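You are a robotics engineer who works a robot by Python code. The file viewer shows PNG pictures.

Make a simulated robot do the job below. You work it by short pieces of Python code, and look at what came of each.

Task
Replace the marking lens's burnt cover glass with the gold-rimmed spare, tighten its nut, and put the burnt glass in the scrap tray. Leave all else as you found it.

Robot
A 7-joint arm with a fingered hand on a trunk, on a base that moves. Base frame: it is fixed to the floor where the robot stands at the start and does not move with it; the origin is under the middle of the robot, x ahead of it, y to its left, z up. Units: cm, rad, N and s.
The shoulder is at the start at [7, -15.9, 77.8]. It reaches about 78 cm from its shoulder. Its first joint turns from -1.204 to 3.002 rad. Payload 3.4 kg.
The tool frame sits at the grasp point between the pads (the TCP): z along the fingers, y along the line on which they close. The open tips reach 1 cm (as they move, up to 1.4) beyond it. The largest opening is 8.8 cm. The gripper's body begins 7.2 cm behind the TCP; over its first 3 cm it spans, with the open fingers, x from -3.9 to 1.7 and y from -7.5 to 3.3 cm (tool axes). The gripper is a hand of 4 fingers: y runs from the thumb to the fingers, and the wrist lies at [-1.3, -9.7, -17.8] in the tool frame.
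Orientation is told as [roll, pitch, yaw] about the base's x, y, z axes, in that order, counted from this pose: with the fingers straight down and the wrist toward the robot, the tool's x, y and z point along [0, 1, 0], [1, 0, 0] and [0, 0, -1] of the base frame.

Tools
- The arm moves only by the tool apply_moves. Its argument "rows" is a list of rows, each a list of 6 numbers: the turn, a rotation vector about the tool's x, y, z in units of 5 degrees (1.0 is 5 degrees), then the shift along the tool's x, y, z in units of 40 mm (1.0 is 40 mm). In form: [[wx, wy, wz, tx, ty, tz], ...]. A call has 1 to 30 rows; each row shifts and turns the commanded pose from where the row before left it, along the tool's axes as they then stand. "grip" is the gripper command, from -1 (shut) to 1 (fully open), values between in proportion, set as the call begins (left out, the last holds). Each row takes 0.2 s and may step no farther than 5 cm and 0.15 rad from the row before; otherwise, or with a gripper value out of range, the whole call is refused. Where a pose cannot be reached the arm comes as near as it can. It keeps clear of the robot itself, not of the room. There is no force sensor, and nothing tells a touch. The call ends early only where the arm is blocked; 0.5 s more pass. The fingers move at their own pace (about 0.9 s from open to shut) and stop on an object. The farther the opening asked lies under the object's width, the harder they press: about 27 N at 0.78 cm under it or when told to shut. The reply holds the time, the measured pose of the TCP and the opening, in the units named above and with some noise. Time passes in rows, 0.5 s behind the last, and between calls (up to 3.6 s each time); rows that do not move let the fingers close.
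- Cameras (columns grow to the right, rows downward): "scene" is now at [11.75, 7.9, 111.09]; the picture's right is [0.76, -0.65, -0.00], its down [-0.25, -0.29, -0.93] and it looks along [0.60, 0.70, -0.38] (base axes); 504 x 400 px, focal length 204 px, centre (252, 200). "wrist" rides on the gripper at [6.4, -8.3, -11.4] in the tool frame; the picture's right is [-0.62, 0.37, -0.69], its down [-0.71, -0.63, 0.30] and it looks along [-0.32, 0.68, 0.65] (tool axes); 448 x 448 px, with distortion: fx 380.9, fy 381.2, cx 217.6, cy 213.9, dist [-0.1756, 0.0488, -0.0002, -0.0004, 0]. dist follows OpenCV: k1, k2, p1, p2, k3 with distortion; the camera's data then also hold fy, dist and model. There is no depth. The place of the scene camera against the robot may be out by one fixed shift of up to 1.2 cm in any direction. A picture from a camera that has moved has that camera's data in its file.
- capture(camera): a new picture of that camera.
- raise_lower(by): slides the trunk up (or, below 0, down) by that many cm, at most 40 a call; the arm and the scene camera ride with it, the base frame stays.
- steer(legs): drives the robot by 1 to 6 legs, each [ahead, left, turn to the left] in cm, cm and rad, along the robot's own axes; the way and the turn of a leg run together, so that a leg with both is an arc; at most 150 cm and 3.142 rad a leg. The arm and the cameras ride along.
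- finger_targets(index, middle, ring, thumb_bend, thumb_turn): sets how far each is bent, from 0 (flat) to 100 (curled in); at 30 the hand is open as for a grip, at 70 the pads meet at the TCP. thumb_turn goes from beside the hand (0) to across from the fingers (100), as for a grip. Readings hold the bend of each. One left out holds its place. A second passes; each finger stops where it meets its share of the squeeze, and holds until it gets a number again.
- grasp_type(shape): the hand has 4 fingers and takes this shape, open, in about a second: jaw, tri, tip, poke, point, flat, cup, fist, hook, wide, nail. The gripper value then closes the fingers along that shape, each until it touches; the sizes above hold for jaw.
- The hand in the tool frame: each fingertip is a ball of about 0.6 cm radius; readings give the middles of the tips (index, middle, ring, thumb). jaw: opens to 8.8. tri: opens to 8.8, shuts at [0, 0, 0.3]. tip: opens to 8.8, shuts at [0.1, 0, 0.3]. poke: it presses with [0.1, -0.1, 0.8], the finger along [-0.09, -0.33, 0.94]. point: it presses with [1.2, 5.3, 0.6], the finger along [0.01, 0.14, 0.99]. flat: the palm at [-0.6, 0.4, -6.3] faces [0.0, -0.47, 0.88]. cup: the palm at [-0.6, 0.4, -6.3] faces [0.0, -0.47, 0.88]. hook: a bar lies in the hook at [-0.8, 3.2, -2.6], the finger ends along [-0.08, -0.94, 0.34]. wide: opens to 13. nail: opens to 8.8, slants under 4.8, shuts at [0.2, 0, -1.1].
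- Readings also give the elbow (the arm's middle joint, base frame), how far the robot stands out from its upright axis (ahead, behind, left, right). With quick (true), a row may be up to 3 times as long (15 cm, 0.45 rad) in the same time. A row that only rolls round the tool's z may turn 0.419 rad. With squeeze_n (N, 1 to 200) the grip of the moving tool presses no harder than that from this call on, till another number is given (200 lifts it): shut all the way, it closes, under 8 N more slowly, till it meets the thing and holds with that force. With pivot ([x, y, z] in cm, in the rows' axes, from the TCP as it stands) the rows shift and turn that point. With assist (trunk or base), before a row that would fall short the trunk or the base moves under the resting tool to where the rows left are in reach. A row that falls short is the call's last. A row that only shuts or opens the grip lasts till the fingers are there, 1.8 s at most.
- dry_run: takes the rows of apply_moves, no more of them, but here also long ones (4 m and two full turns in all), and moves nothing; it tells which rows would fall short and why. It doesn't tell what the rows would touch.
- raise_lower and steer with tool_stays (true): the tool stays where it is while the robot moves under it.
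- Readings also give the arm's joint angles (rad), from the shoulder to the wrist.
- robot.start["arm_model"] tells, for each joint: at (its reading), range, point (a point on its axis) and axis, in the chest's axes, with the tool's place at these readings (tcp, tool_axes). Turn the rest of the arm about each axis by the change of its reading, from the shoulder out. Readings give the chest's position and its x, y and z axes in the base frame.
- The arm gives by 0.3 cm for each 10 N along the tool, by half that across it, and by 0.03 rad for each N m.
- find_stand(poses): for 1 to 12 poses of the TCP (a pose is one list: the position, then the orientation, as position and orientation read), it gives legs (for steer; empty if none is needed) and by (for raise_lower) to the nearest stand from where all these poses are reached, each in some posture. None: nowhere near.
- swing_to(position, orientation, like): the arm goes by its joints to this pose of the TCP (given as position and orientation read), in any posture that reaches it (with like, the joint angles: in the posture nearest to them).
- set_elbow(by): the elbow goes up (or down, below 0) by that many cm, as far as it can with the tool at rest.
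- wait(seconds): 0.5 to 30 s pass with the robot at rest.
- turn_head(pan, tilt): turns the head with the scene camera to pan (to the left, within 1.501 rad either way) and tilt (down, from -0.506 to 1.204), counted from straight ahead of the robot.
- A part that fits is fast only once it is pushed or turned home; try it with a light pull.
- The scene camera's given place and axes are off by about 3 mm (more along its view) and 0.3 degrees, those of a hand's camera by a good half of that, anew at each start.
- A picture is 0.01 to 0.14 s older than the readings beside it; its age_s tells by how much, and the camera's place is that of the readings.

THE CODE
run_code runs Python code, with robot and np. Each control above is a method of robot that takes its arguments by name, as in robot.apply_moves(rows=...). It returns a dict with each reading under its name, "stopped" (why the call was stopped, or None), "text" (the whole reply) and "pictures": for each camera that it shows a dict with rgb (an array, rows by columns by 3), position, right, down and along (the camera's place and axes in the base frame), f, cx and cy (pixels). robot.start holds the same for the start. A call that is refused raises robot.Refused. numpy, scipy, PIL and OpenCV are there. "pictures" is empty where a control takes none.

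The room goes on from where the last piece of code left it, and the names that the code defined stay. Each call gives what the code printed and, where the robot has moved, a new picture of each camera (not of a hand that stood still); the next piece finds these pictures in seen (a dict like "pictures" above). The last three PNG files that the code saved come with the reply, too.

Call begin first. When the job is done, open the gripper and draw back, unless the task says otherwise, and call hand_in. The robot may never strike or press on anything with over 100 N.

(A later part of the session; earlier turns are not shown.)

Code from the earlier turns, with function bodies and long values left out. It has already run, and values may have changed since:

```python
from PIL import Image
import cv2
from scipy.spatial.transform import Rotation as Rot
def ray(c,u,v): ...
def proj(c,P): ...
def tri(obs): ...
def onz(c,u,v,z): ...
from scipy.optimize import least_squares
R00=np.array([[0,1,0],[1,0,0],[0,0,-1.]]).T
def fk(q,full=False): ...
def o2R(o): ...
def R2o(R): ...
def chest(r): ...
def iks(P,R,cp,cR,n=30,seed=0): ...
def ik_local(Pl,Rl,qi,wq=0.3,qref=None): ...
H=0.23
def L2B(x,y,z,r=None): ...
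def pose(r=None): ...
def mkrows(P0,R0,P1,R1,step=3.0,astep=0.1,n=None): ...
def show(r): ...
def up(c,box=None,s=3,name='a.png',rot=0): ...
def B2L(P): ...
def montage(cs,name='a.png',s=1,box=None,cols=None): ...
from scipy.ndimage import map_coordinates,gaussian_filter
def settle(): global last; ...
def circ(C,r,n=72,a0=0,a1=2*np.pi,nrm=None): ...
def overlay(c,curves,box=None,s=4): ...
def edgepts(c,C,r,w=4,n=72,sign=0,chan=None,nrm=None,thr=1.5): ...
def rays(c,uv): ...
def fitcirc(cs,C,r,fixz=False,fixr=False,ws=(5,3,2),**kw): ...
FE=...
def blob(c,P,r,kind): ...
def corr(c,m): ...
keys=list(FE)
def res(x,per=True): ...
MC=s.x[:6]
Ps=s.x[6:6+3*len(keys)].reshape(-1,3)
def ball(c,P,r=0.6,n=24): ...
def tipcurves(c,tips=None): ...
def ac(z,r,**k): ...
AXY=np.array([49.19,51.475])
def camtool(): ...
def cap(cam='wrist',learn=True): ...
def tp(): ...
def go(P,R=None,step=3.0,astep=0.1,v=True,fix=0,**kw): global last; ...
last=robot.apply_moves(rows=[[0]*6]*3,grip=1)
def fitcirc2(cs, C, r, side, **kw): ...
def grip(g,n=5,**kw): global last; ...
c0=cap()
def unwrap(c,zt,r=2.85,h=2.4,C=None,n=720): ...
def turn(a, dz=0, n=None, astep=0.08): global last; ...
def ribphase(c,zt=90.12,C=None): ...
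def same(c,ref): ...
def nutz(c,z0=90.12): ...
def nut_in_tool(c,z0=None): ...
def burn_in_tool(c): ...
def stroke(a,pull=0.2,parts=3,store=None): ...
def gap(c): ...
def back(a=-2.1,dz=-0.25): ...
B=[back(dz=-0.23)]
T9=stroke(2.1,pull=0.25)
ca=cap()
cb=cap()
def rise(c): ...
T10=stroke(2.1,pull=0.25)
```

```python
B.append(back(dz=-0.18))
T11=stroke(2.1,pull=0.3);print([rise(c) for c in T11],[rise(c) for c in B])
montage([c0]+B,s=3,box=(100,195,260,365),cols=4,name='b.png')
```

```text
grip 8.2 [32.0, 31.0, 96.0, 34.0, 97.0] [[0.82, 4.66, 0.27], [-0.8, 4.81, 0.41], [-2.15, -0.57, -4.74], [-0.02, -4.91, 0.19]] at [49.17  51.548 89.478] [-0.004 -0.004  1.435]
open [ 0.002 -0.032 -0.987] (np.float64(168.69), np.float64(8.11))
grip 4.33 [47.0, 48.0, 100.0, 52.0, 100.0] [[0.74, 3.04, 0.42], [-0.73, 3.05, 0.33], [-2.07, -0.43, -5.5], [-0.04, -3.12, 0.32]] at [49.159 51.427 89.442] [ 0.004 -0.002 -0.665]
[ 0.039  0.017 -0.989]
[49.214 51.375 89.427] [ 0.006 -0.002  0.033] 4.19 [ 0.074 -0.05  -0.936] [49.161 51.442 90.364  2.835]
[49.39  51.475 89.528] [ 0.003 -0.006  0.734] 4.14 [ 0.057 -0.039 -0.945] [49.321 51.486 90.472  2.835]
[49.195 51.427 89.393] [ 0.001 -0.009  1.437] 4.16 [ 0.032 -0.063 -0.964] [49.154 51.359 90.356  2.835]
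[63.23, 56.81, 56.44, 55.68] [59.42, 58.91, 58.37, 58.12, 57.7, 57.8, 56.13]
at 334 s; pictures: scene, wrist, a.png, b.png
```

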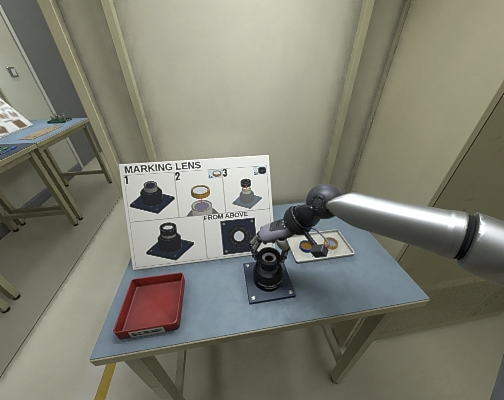

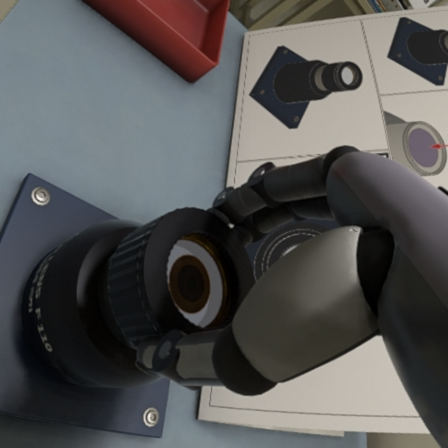

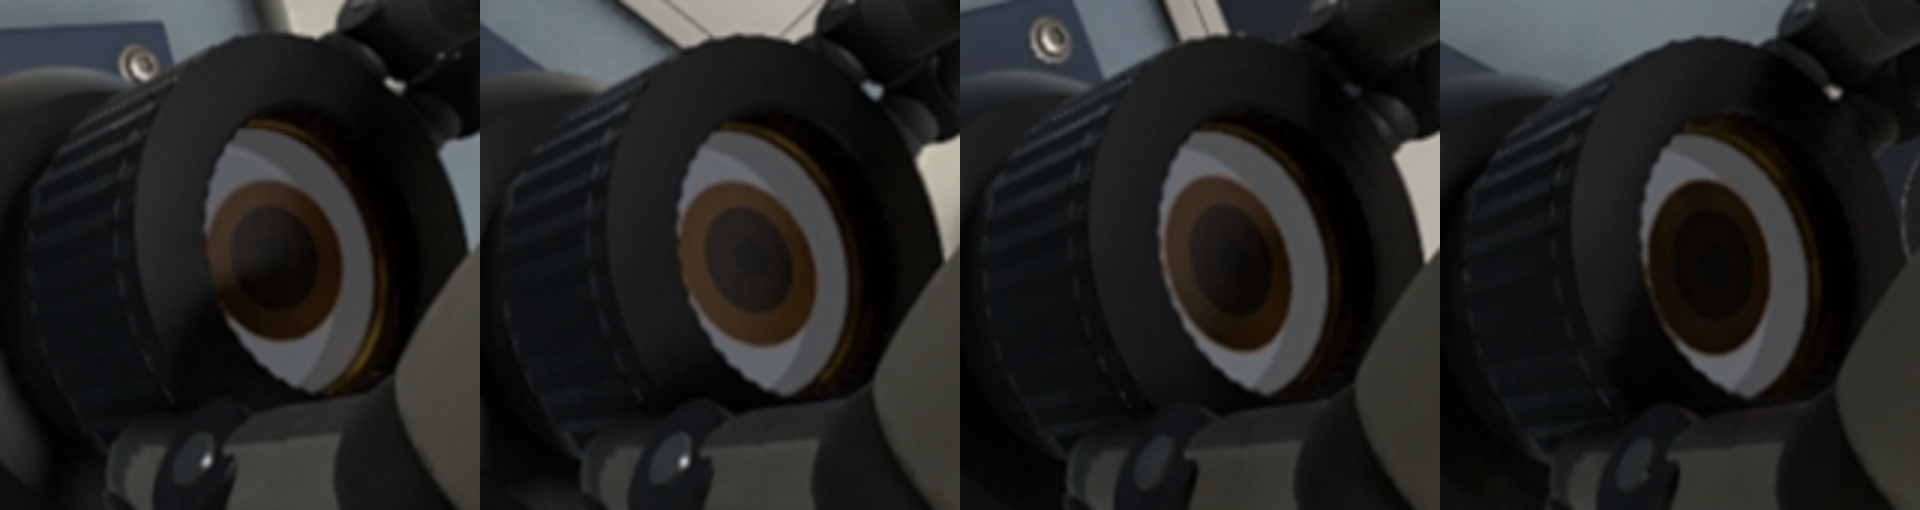

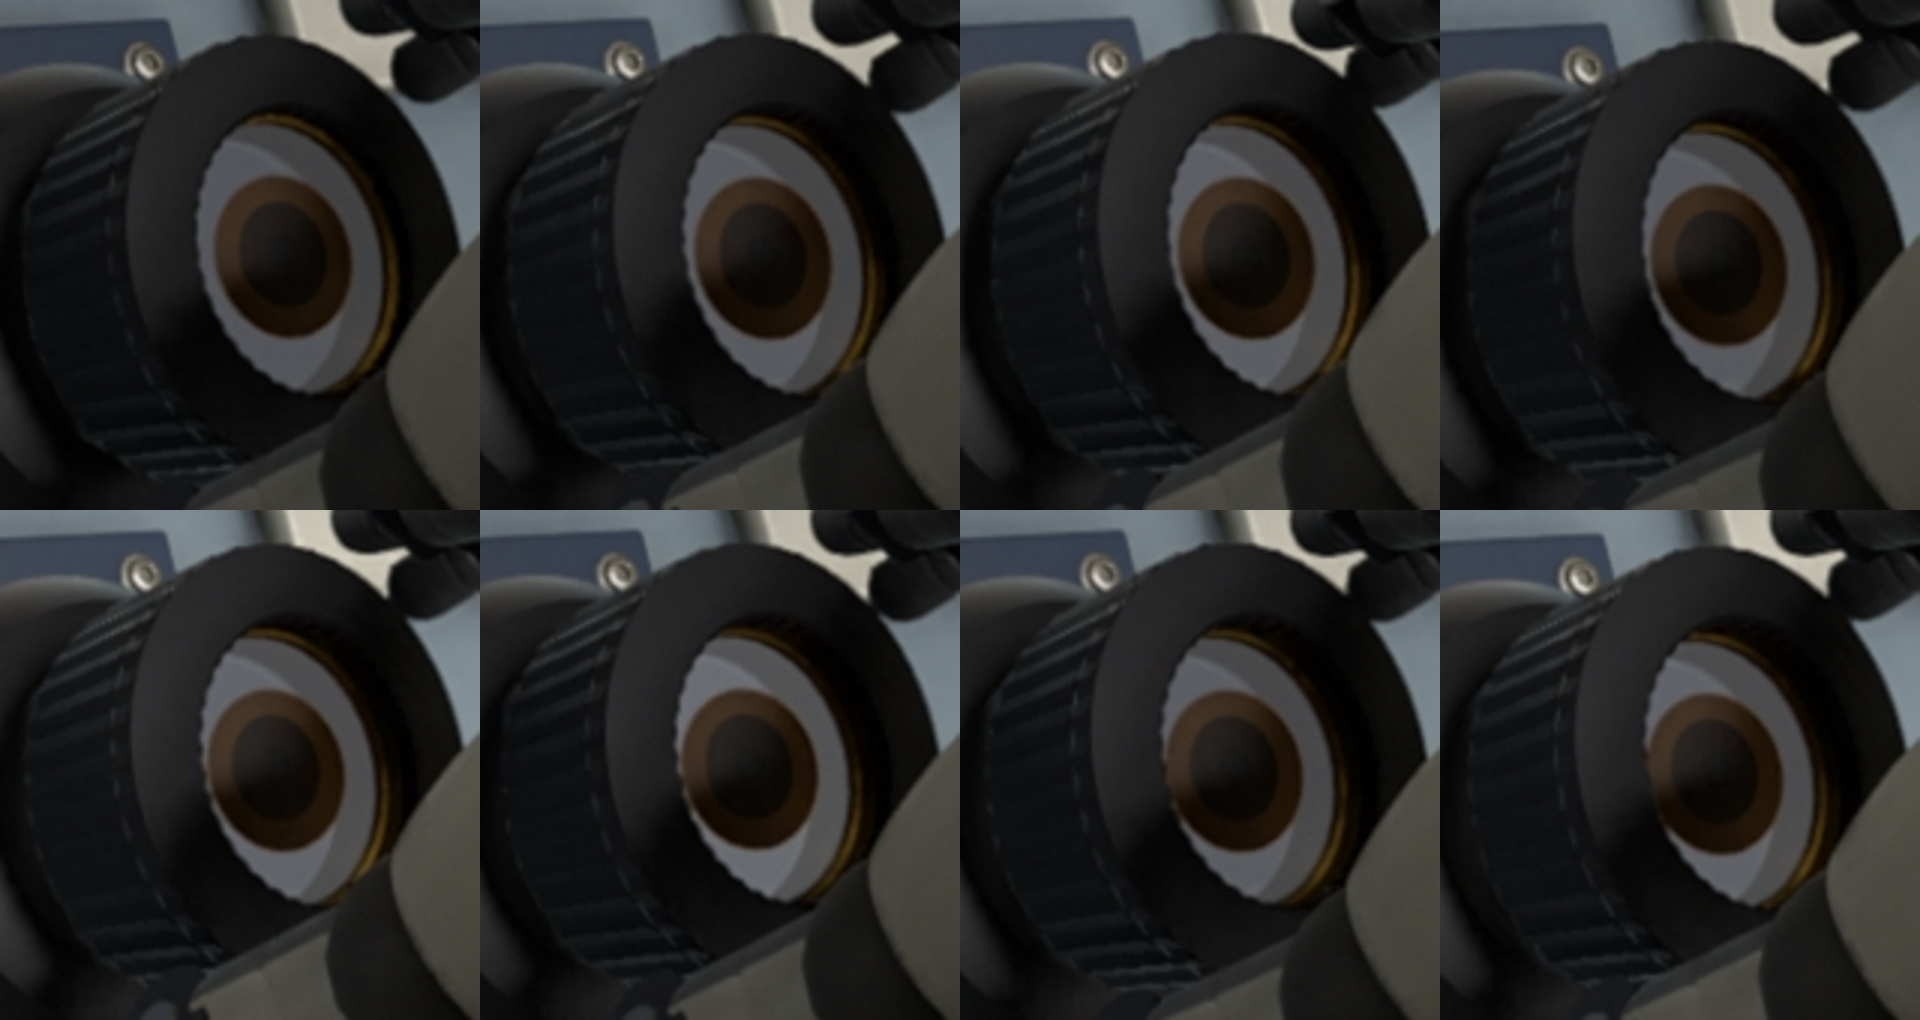

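```python
def faredge(c):
    g=gaussian_filter(c['rgb'].astype(float)[...,2],0.6);o=[]
    for v in range(270,286):
        d=np.gradient(g[v]);us=np.arange(205,238);k=us[np.argmin(d[us])];o.append(k)
    return float(np.mean(o))
def stroke(a,pull=0.2,parts=3,store=None):
    global last
    last=robot.apply_moves(rows=[[0]*6]*8,grip=-1);settle()
    c=cap();Ts=[c]
    for i in range(parts):
        turn(a/parts,dz=pull if i==0 else 0,astep=0.07);c=cap();Ts.append(c)
    print('z',[round(float(c['tcp'][0][2]),2) for c in Ts],'far',[round(faredge(c),1) for c in Ts],'open',last['opening'],nut_in_tool(Ts[-1])[0])
    montage(Ts,s=2,box=(100,195,260,365))
    return Ts
print([faredge(c) for c in T11])
NS=11
for k in range(3):
    B.append(back(dz=-0.26))
    Ts=stroke(2.1,pull=0.3);NS+=1
    if faredge(Ts[0])-faredge(Ts[-1])>3:break
print(NS)
```

```text
[222.8125, 220.5625, 220.5, 220.375]
grip 8.38 [31.0, 32.0, 95.0, 11.0, 97.0] [[0.73, 4.75, 0.32], [-0.84, 4.79, 0.31], [-2.13, -0.55, -4.66], [-0.08, -4.83, 0.11]] at [49.21  51.512 89.5  ] [-0.001 -0.002  1.436]
open [ 0.051 -0.031 -0.982] (np.float64(167.27), np.float64(8.02))
z [89.4, 89.5, 89.49, 89.63] far [219.5, 218.3, 217.8, 215.6] open 5.98 [ 0.225 -0.523 -1.329]
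12
at 354 s; pictures: scene, wrist, a.png
```

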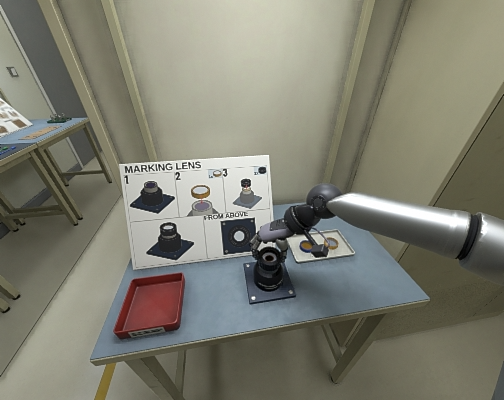

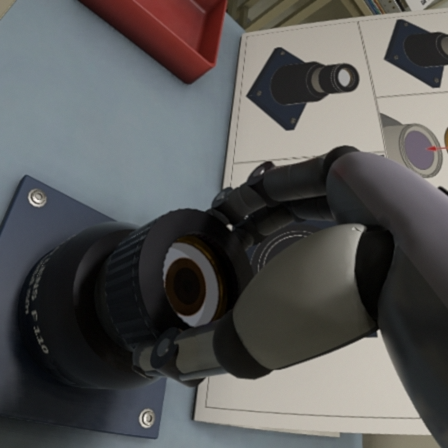

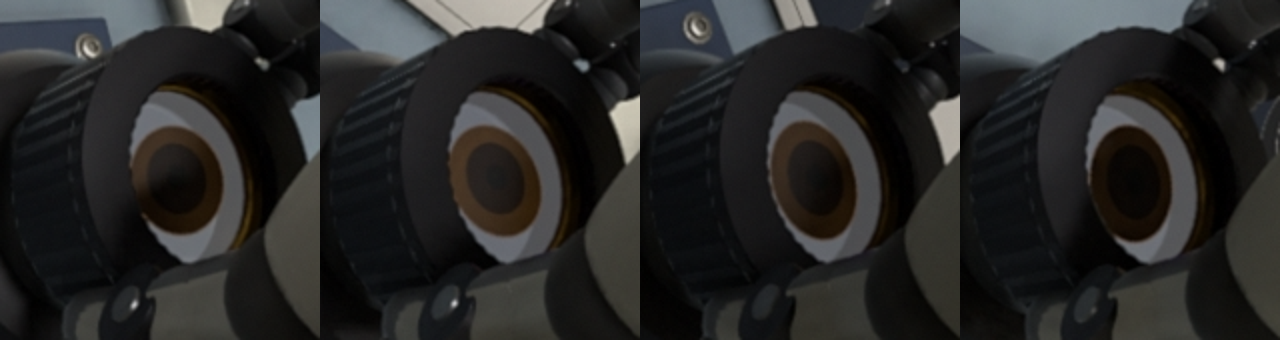

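```python
settle();print(last['text'])
c=cap()
Image.fromarray(overlay(c,[tipcurves(c)],(0,130,448,448),3)).save('a.png')
montage([B[-2],B[-1]],s=2,name='b.png')
```

```text
time_s: 354.8
position: [49.28, 51.61, 89.7]
orientation: [-0.007, -0.011, 1.439]
opening: 5.98
shape: tri
bend: [49.0, 50.0, 100.0, 36.0, 100.0]
fingertips: [[0.69, 2.91, 0.23], [-0.86, 2.75, 0.24], [-2.16, -0.41, -5.47], [-0.1, -3.29, 0.4]]
joint angles: [2.302, 0.944, 0.904, 1.841, -0.819, -0.864, -0.641]
elbow: [30.13, 19.46, 110.69]
trunk travel left (down, up): [-61.8, 22.2]
robot x, y, heading: [0.53, 50.61, 0.228]
stands out: [52.2, 25.0, 26.0, 44.9]
chest position: [0.75, 50.74, 99.54]
chest axes: [[0.9741, 0.2262, -0.0014], [-0.2262, 0.9741, 0.0008], [0.0016, -0.0005, 1.0]]
head pan, tilt: [-0.15, 0.602]
at 355 s; pictures: scene, wrist, a.png, b.png
```

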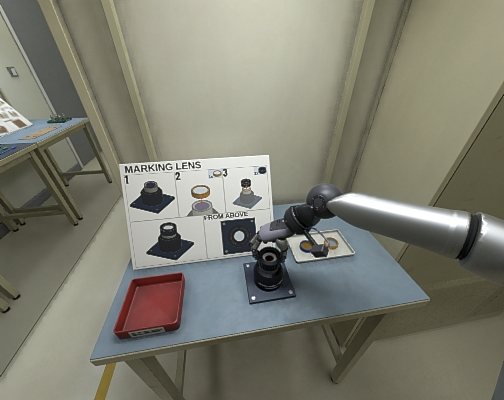

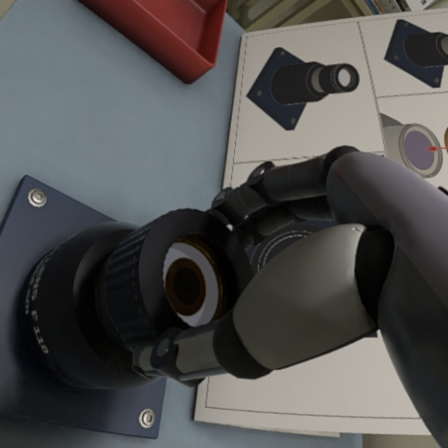

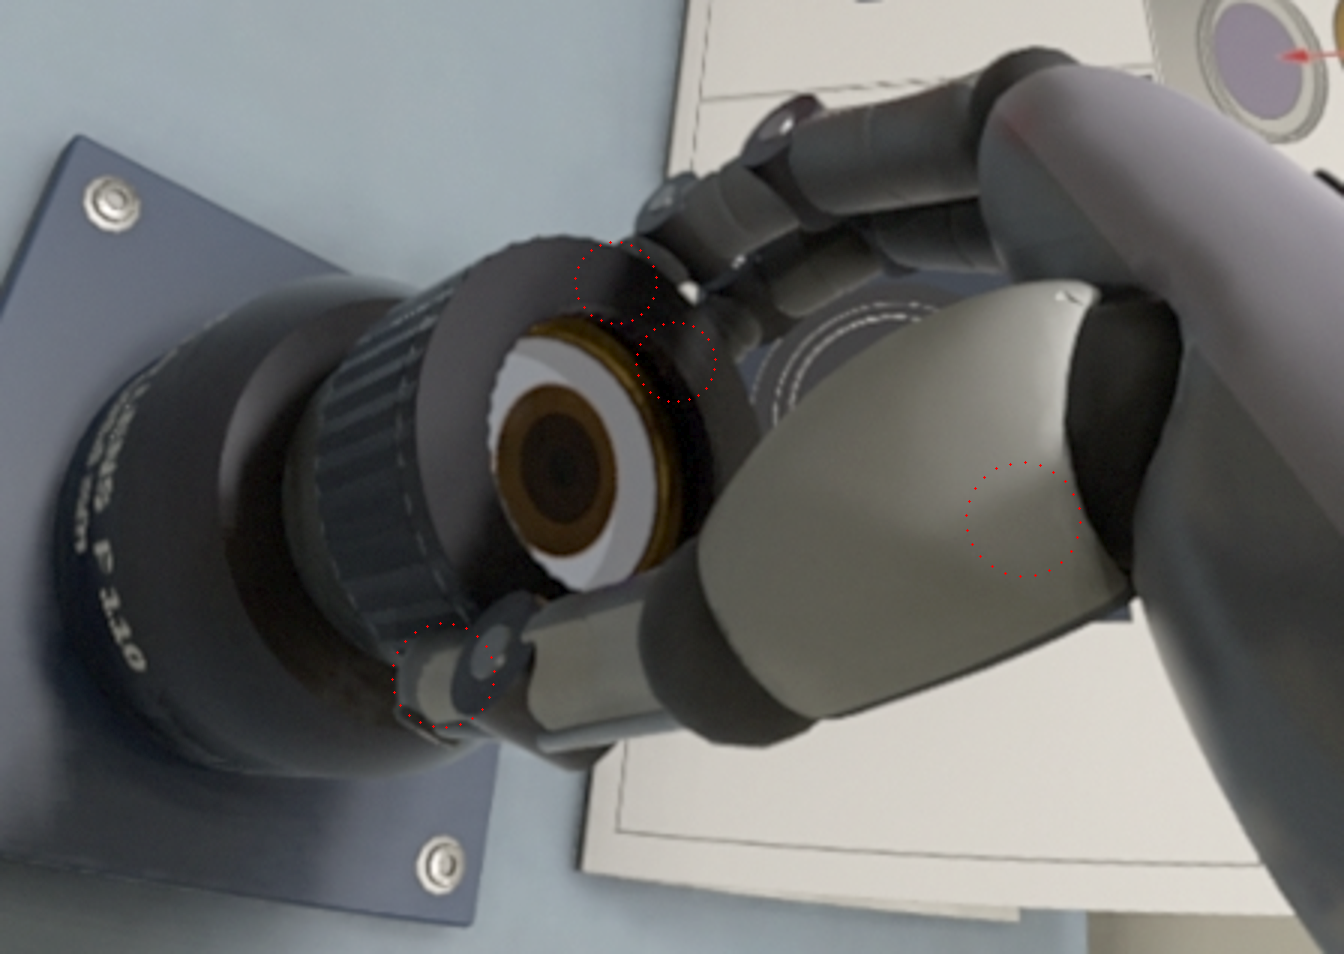

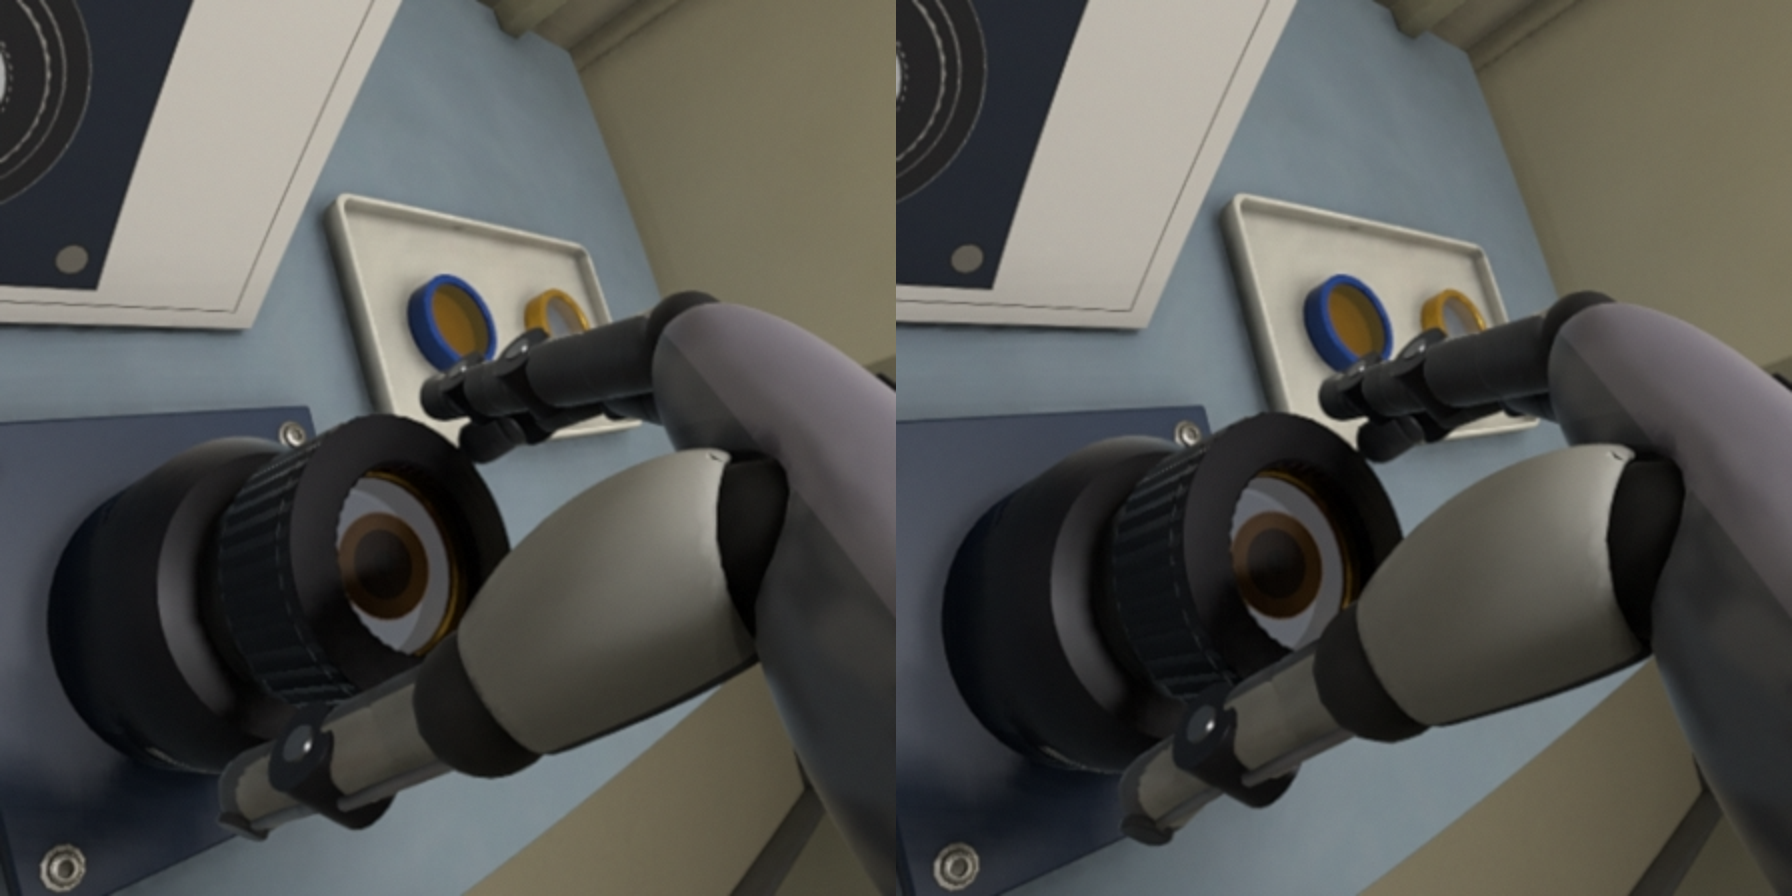

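```python
ca=cap()
turn(0,dz=0.3,n=3);cb=cap();print(cb['tcp'][0],last['opening'],last['position'],faredge(ca),faredge(cb))
montage([ca,cb],s=2,box=(0,160,280,440))
```

```text
[49.413 51.582 89.927] 5.96 [49.31, 51.48, 89.87] 215.5 210.75
at 356 s; pictures: scene, wrist, a.png
```

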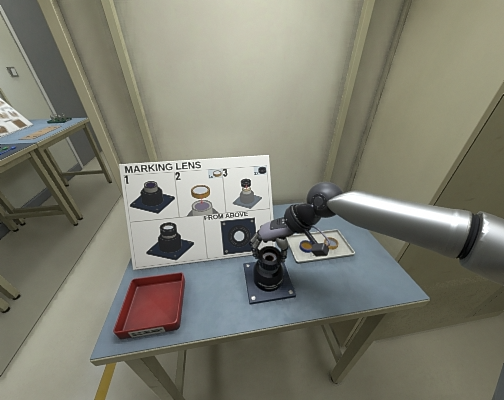

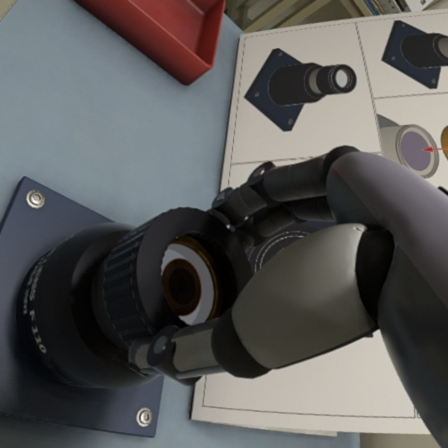

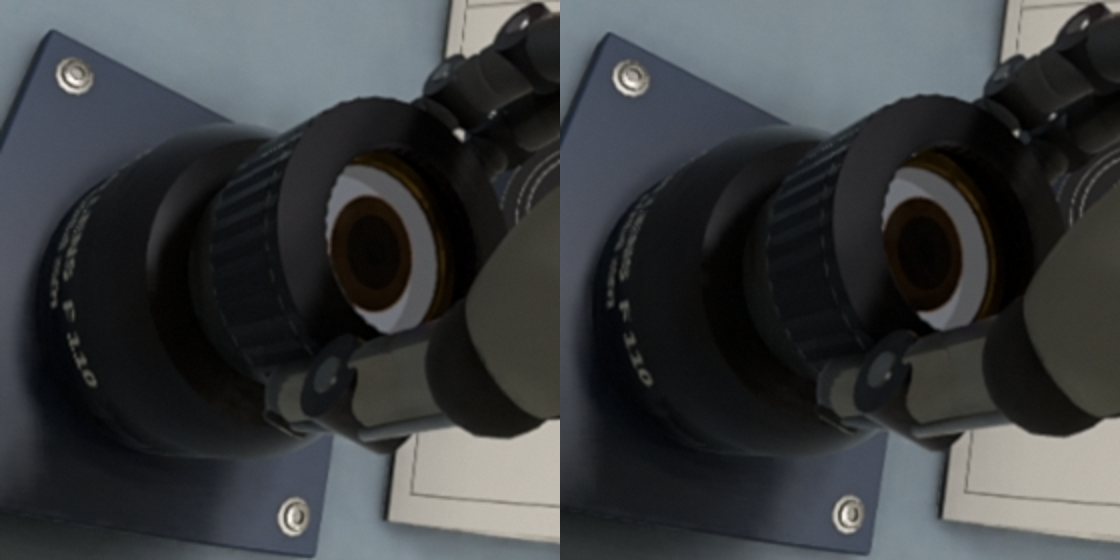

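```python
Ls=[cb]
for dz in [0.4,0.5,0.6,0.8,1.5]:
    turn(0,dz=dz,n=3);c=cap();Ls.append(c);print(c['tcp'][0],last['opening'],last['fingertips'])
montage(Ls,s=2,box=(20,170,280,430),cols=3)
```

```text
[49.231 51.532 90.304] 5.92 [[0.66, 2.73, 0.34], [-0.78, 2.72, 0.29], [-2.16, -0.41, -5.47], [-0.08, -3.32, 0.38]]
[49.155 51.46  90.926] 5.92 [[0.66, 2.73, 0.34], [-0.78, 2.72, 0.29], [-2.16, -0.41, -5.47], [-0.08, -3.32, 0.38]]
[49.14  51.504 91.567] 5.92 [[0.66, 2.73, 0.34], [-0.78, 2.72, 0.29], [-2.16, -0.41, -5.47], [-0.08, -3.32, 0.38]]
[49.119 51.613 92.459] 5.92 [[0.66, 2.73, 0.34], [-0.78, 2.72, 0.29], [-2.16, -0.41, -5.47], [-0.08, -3.32, 0.38]]
[49.207 51.695 93.933] 5.92 [[0.66, 2.73, 0.34], [-0.78, 2.72, 0.29], [-2.16, -0.41, -5.47], [-0.08, -3.32, 0.38]]
at 365 s; pictures: scene, wrist, a.png
```

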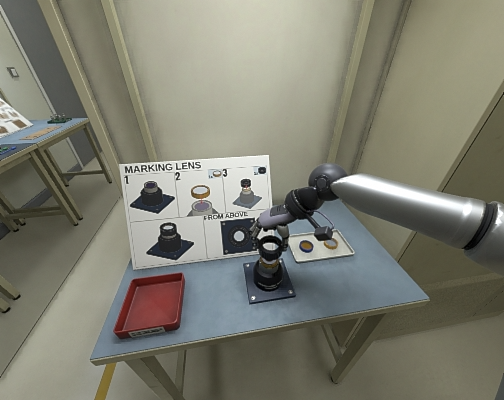

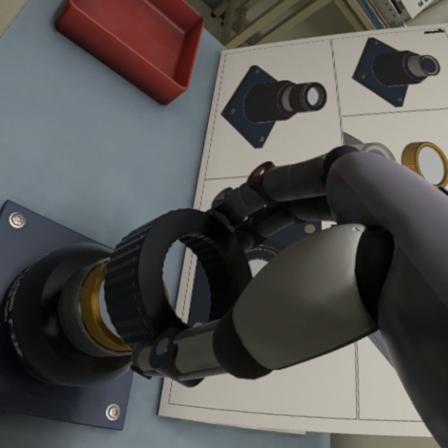

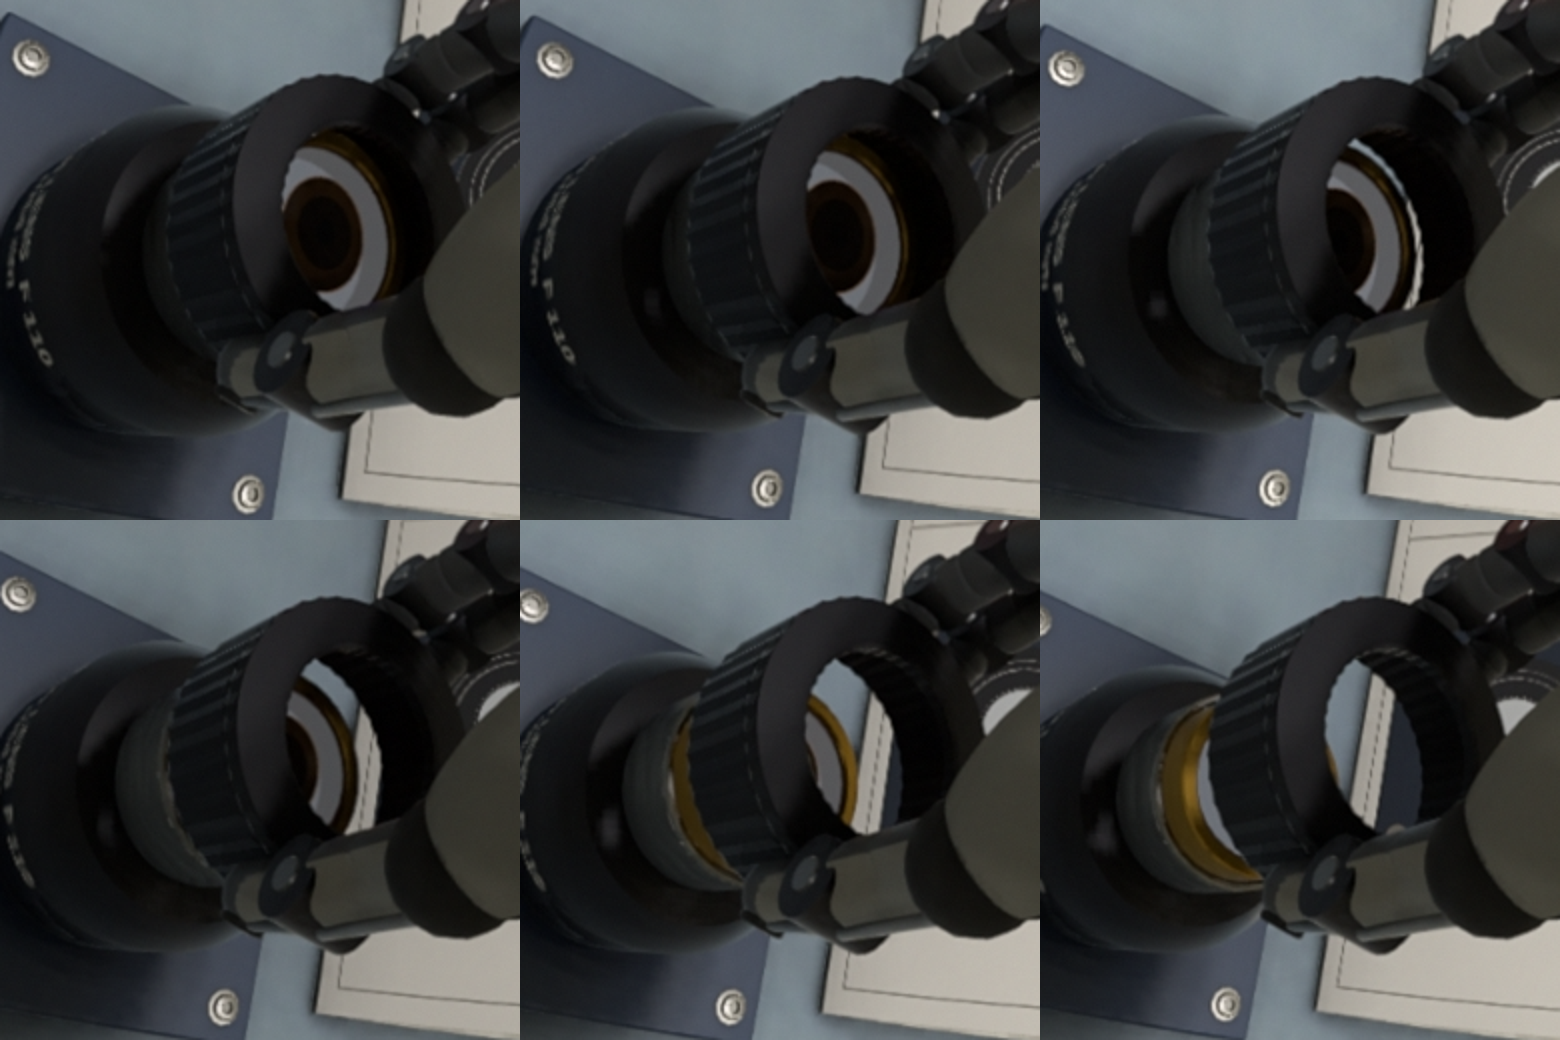

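```python
NP=L2B(43.5,-26,0)[:2];print(NP)
turn(0,dz=2,n=2)
go([*NP,96],[0,0,H+0.3],step=2,astep=0.07)
go([*NP,84],[0,0,H+0.3],step=2)
c=cap()
def toolcam(c):
    # camera expressed in a frame with the tool's origin and level axes: X=tool y, Y=tool x, Z=-tool z
    t,Rct=camtool();d=dict(c);M=R00
    d['position']=M@t;d['right'],d['down'],d['along']=(M@Rct).T
    d['tcp']=(np.zeros(3),R00)
    return corr(d,MC)
def fit5(c,C,circles,ws=(4,2.5,1.5),free_tilt=True,n=90):
    # circles: (dz,r,side,kw); returns centre and tilt
    x=np.r_[C,0,0].astype(float)
    for w in ws:
        D=[]
        for dz,r,side,kw in circles:
            Rn=Rot.from_rotvec([x[3],x[4],0]);Cc=x[:3]+Rn.apply([0,0,dz])
            uv=edgepts(c,Cc,r,w,n=n,nrm=x[3:5],**kw)
            if len(uv)==0:continue
            if 'mask' in c: uv=uv[c['mask'][uv[:,1].round().astype(int),uv[:,0].round().astype(int)]]
            if len(uv)==0:continue
            d=rays(c,uv);o=c['position'];Q=o+d*((Cc[2]-o[2])/d[:,2])[:,None];h=Cc[:2]-o[:2];h/=np.linalg.norm(h)
            if side:d=d[side*((Q[:,:2]-Cc[:2])@h)/r>0.15]
            D.append((dz,r,d))
        def f(y):
            Rn=Rot.from_rotvec([y[3],y[4],0]);nz=Rn.apply([0,0,1]);res=[]
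            for dz,r,d in D:
                Cc=y[:3]+nz*dz;o=c['position'];Q=o+d*(((Cc-o)@nz)/(d@nz))[:,None];res.append(np.linalg.norm(Q-Cc,axis=1)-r)
            return np.r_[np.concatenate(res),y[3:5]*(0.1 if free_tilt else 100)]
        s=least_squares(f,x,loss='cauchy',f_scale=0.02);x=s.x
    return x,round(float(np.median(np.abs(s.fun))),3),len(s.fun)
NUT=[(0,2.835,0,{}),(0,1.80,-1,{}),(-2.42,2.85,-1,{})]
def curves5(x,circles):
    nz=Rot.from_rotvec([x[3],x[4],0]).apply([0,0,1]);return [circ(x[:3]+nz*dz,r,nrm=x[3:5]) for dz,r,_,_ in circles]
tc=toolcam(c);x=fit5(tc,[-0.3,0,0.95],NUT);print(x)
Image.fromarray(overlay(tc,curves5(x[0],NUT),(70,180,290,400),5)).save('a.png')
```

```text
[48.812 35.212]
at [48.815 35.092 95.995] [0.005 0.001 0.528] err [ 0.003 -0.12  -0.005] open 5.92 q [2.723, 1.461, 0.867, 2.058, -1.447, -1.293, 0.304]
at [48.796 35.252 84.102] [-0.003 -0.005  0.528] err [-0.016  0.04   0.102] open 5.92 q [2.553, 1.628, 0.689, 2.203, -1.759, -1.065, 0.34]
(array([-0.196,  0.124,  0.92 , -0.024, -0.008]), 0.015, 106)
at 372 s; pictures: scene, wrist, a.png
```

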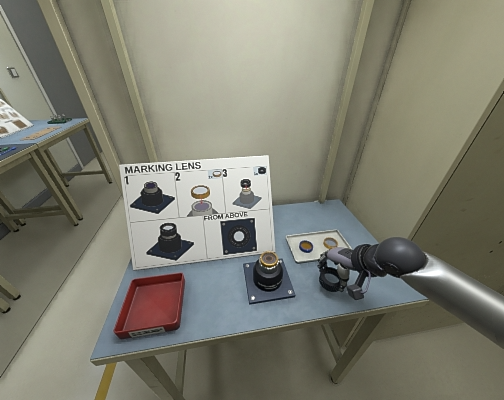

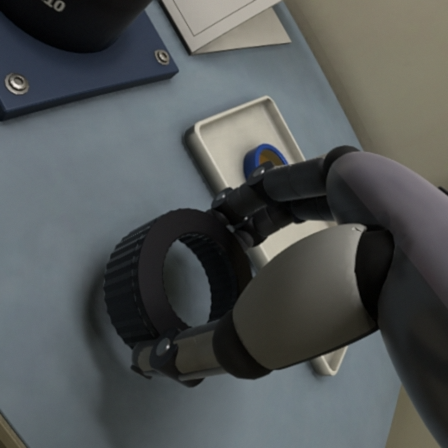

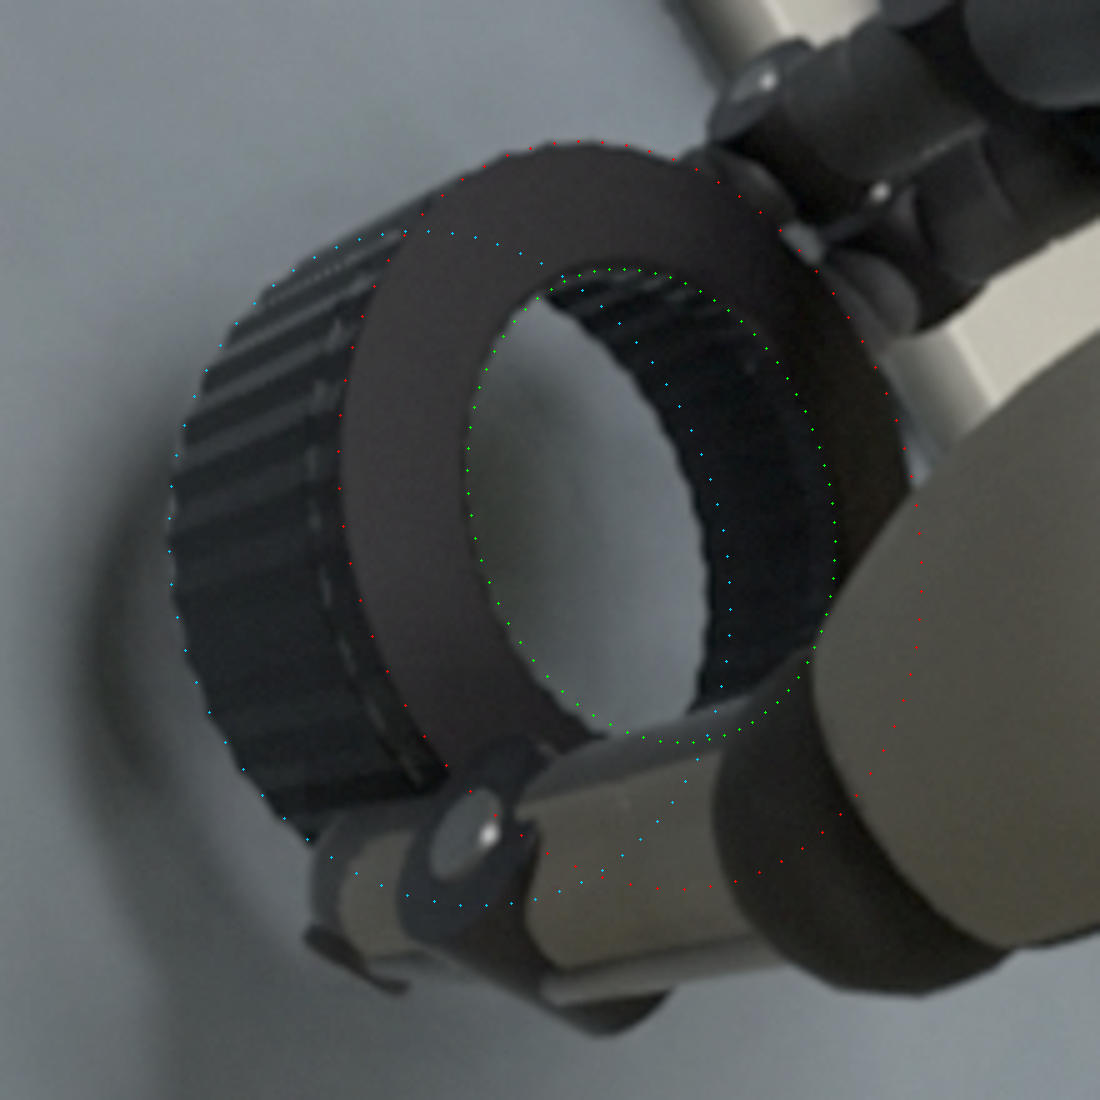

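```python
def shift(a,b,box):
    A=a['rgb'].astype(np.float32).mean(2)[box[1]:box[3],box[0]:box[2]];Bb=b['rgb'].astype(np.float32).mean(2)[box[1]:box[3],box[0]:box[2]]
    A=cv2.GaussianBlur(A,(0,0),1);Bb=cv2.GaussianBlur(Bb,(0,0),1)
    try:
        _,Wm=cv2.findTransformECC(A,Bb,np.eye(2,3,dtype=np.float32),cv2.MOTION_TRANSLATION,(3,100,1e-5),None,1);return Wm[:,2].round(2)
    except Exception as e:return None
go([*NP,82.2],[0,0,H+0.3],step=0.7)
p_=cap()
for i in range(6):
    turn(0,dz=-0.15,n=2);c=cap();s_=shift(p_,c,(10,10,200,110));print(c['tcp'][0],last['position'],s_);p_=c
    if s_ is not None and np.linalg.norm(s_)<0.6 and c['tcp'][0][2]<81.8:break
```

```text
at [48.763 35.296 82.122] [0.002 0.004 0.538] err [-0.049  0.084 -0.078] open 5.92 q [2.52, 1.625, 0.651, 2.199, -1.791, -1.009, 0.339]
[48.697 35.21  81.87 ] [48.71, 35.3, 81.84] [ 0.22 -3.11]
[48.714 35.179 81.857] [48.77, 35.36, 81.8] [ 0.58 -0.74]
[48.882 35.153 81.682] [48.91, 35.13, 81.65] [ 0.83 -3.98]
[48.953 35.174 81.71 ] [48.9, 35.17, 81.61] [0.61 0.29]
[48.713 35.111 81.665] [48.8, 35.35, 81.6] [0.74 0.15]
[48.882 35.285 81.591] [48.82, 35.35, 81.56] [ 0.35 -0.59]
at 381 s; pictures: scene, wrist
```

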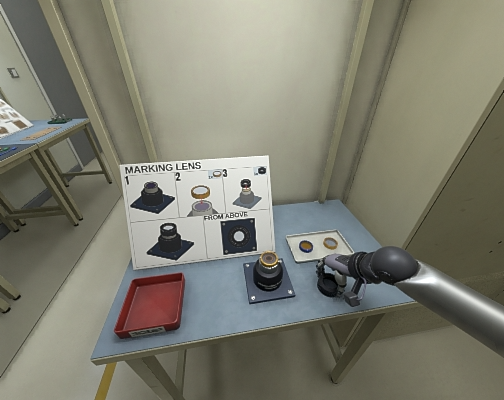

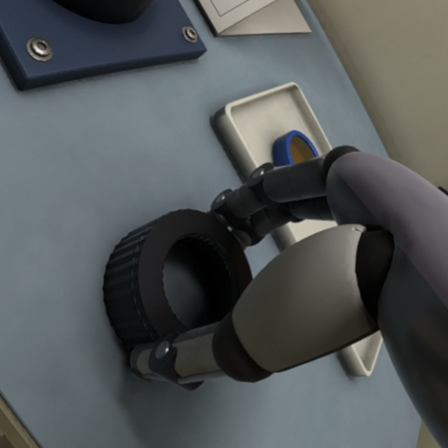

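```python
turn(0,dz=0.2,n=2)
grip(0.9,n=5)
cN0=cap()
turn(0,dz=4,n=4)
cN1=cap()
go([*NP,97],[0,0,H])
last=robot.grasp_type(shape='tri');print(last['opening'],last['bend'],last['fingertips'])
go([*AXY,97],[0,0,H])
VB=[]
for a in [0,-0.9,0.9]:
    go([*AXY,94],[0,0,H+a]);VB.append(cap())
montage(VB,s=3,box=(20,220,220,400))
```

```text
grip 8.21 [32.0, 32.0, 95.0, 32.0, 98.0] [[0.72, 4.82, 0.36], [-0.68, 4.84, 0.24], [-2.17, -0.53, -4.74], [0.0, -4.84, 0.21]] at [48.831 35.313 81.22 ] [0.001 0.004 0.537]
at [48.619 35.148 97.224] [ 0.004 -0.001  0.227] err [-0.193 -0.064  0.224] open 8.21 q [2.674, 1.419, 0.965, 2.115, -1.59, -1.405, 0.681]
8.51 [31.0, 30.0, 95.0, 30.0, 97.0] [[0.71, 4.97, 0.2], [-0.7, 4.96, 0.34], [-2.17, -0.53, -4.74], [-0.03, -4.95, 0.08]]
at [49.344 51.478 96.752] [-0.003  0.002  0.227] err [ 0.154  0.003 -0.248] open 8.51 q [2.484, 0.84, 1.035, 2.042, -1.56, -1.197, 1.152]
at [49.245 51.46  94.078] [0.    0.    0.236] err [ 0.055 -0.015  0.078] open 8.51 q [2.445, 0.855, 1.009, 2.089, -1.63, -1.159, 1.196]
at [49.185 51.536 93.849] [-0.007 -0.002 -0.67 ] err [-0.005  0.061 -0.151] open 8.51 q [2.447, 0.492, 0.958, 1.902, -1.463, -1.566, 2.047]
at [49.096 51.628 94.031] [-0.003 -0.006  1.127] err [-0.094  0.153  0.031] open 8.51 q [2.244, 1.019, 1.162, 1.916, -1.152, -0.977, -0.077]
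at 402 s; pictures: scene, wrist, a.png
```

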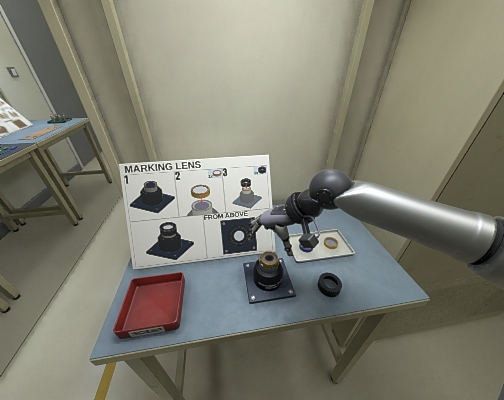

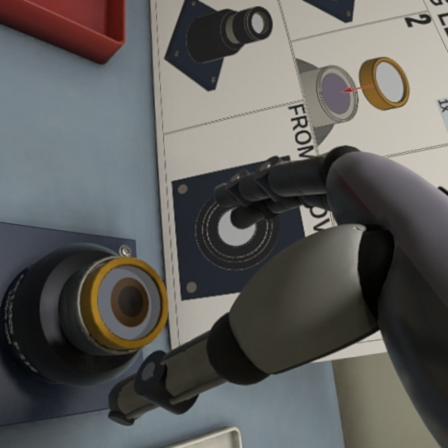

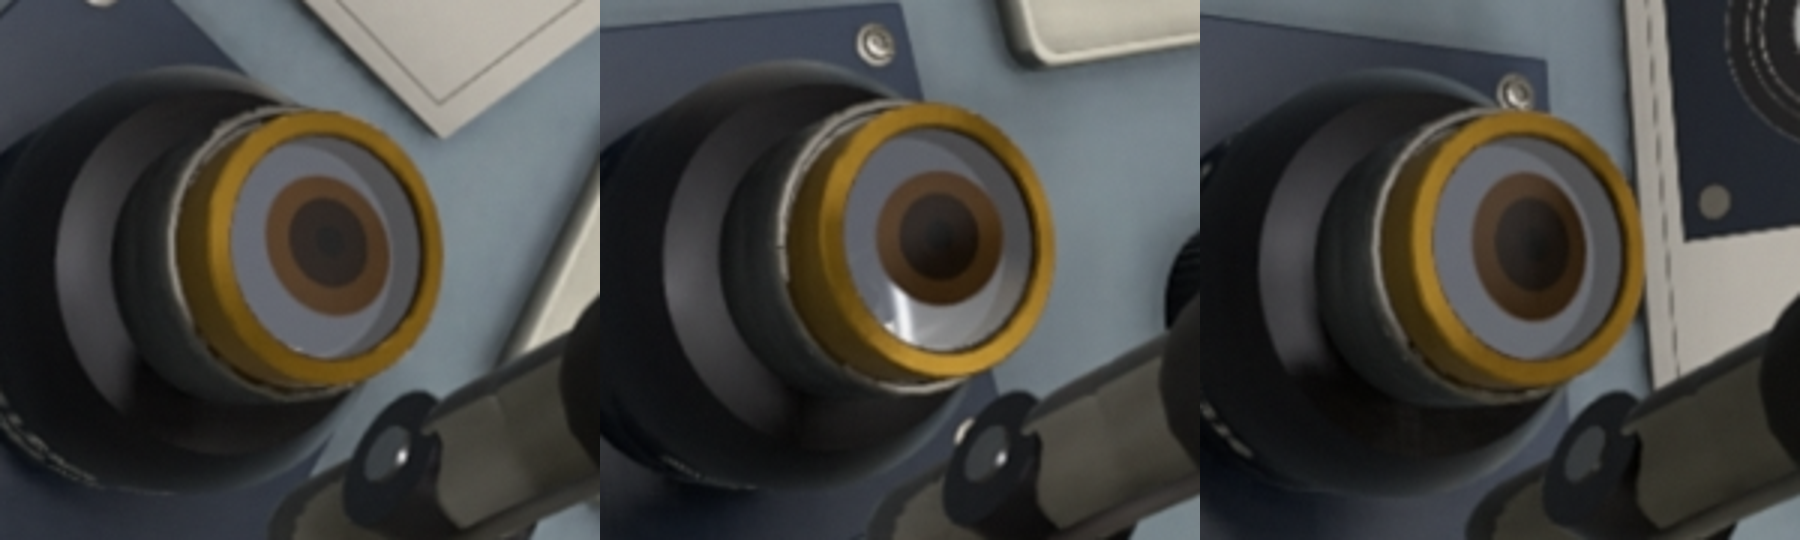

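```python
FW={k:P for k,P in zip(keys,Ps) if k!='burn'}
def loc(c,v=False):
    obs=[]
    for k,P in FW.items():
        b=blob(c,P,FE[k][1],'b')
        if b is not None and 0.8<b[1]<1.9 and np.linalg.norm(b[0]-proj(c,P)[0])<7:obs.append((P,b[0],k))
    if not obs:
        if v:print('no marks')
        return c
    def f(m):
        d=corr(c,m);return np.r_[np.concatenate([(proj(d,P)[0]-uv)/0.3 for P,uv,k in obs]),m[:3]/0.08,m[3:]/0.0015]
    s=least_squares(f,np.zeros(6),loss='soft_l1');d=corr(c,s.x)
    Rc0=np.stack([c['right'],c['down'],c['along']],1);Rc1=np.stack([d['right'],d['down'],d['along']],1);dR=Rc1@Rc0.T
    P,R=c['tcp'];d['tcp']=(d['position']+dR@(P-c['position']),dR@R)
    if v:print([k for _,_,k in obs],s.x,np.abs(s.fun[:2*len(obs)]).max()*.3)
    return d
VBl=[loc(c,True) for c in VB]
gt=fitcirc2(VBl,[*AXY,89.75],2.1,1,chan=(1,0,-1),sign=-1);print(gt)
gi=fitcirc2(VBl,gt[0][:3],1.75,0,chan=(1,0,-1),sign=1);print(gi)
montage([overlay(c,[circ(gt[0][:3],gt[0][3],n=48),circ(gi[0][:3],gi[0][3],n=48),ac(88.9,2.4,n=48),ac(88.9,2.2,n=48)],(50,240,180,370),5) for c in VBl])
```

```text
['sBL', 'sFR', 'd1', 'd2', 'd3', 'd4'] [-0.006 -0.02   0.008  0.001  0.    -0.001] 0.2318576953786362
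['sBR', 'd2'] [ 0.032 -0.027  0.007  0.     0.     0.   ] 0.0606655112915746
['d1', 'd3'] [ 0.029  0.074  0.023 -0.001  0.    -0.   ] 0.16305846492707587
(array([49.161, 51.43 , 89.666,  2.165]), 0.007, 118)
(array([49.161, 51.43 , 89.646,  1.801]), 0.009, 220)
at 402 s; pictures: a.png
```

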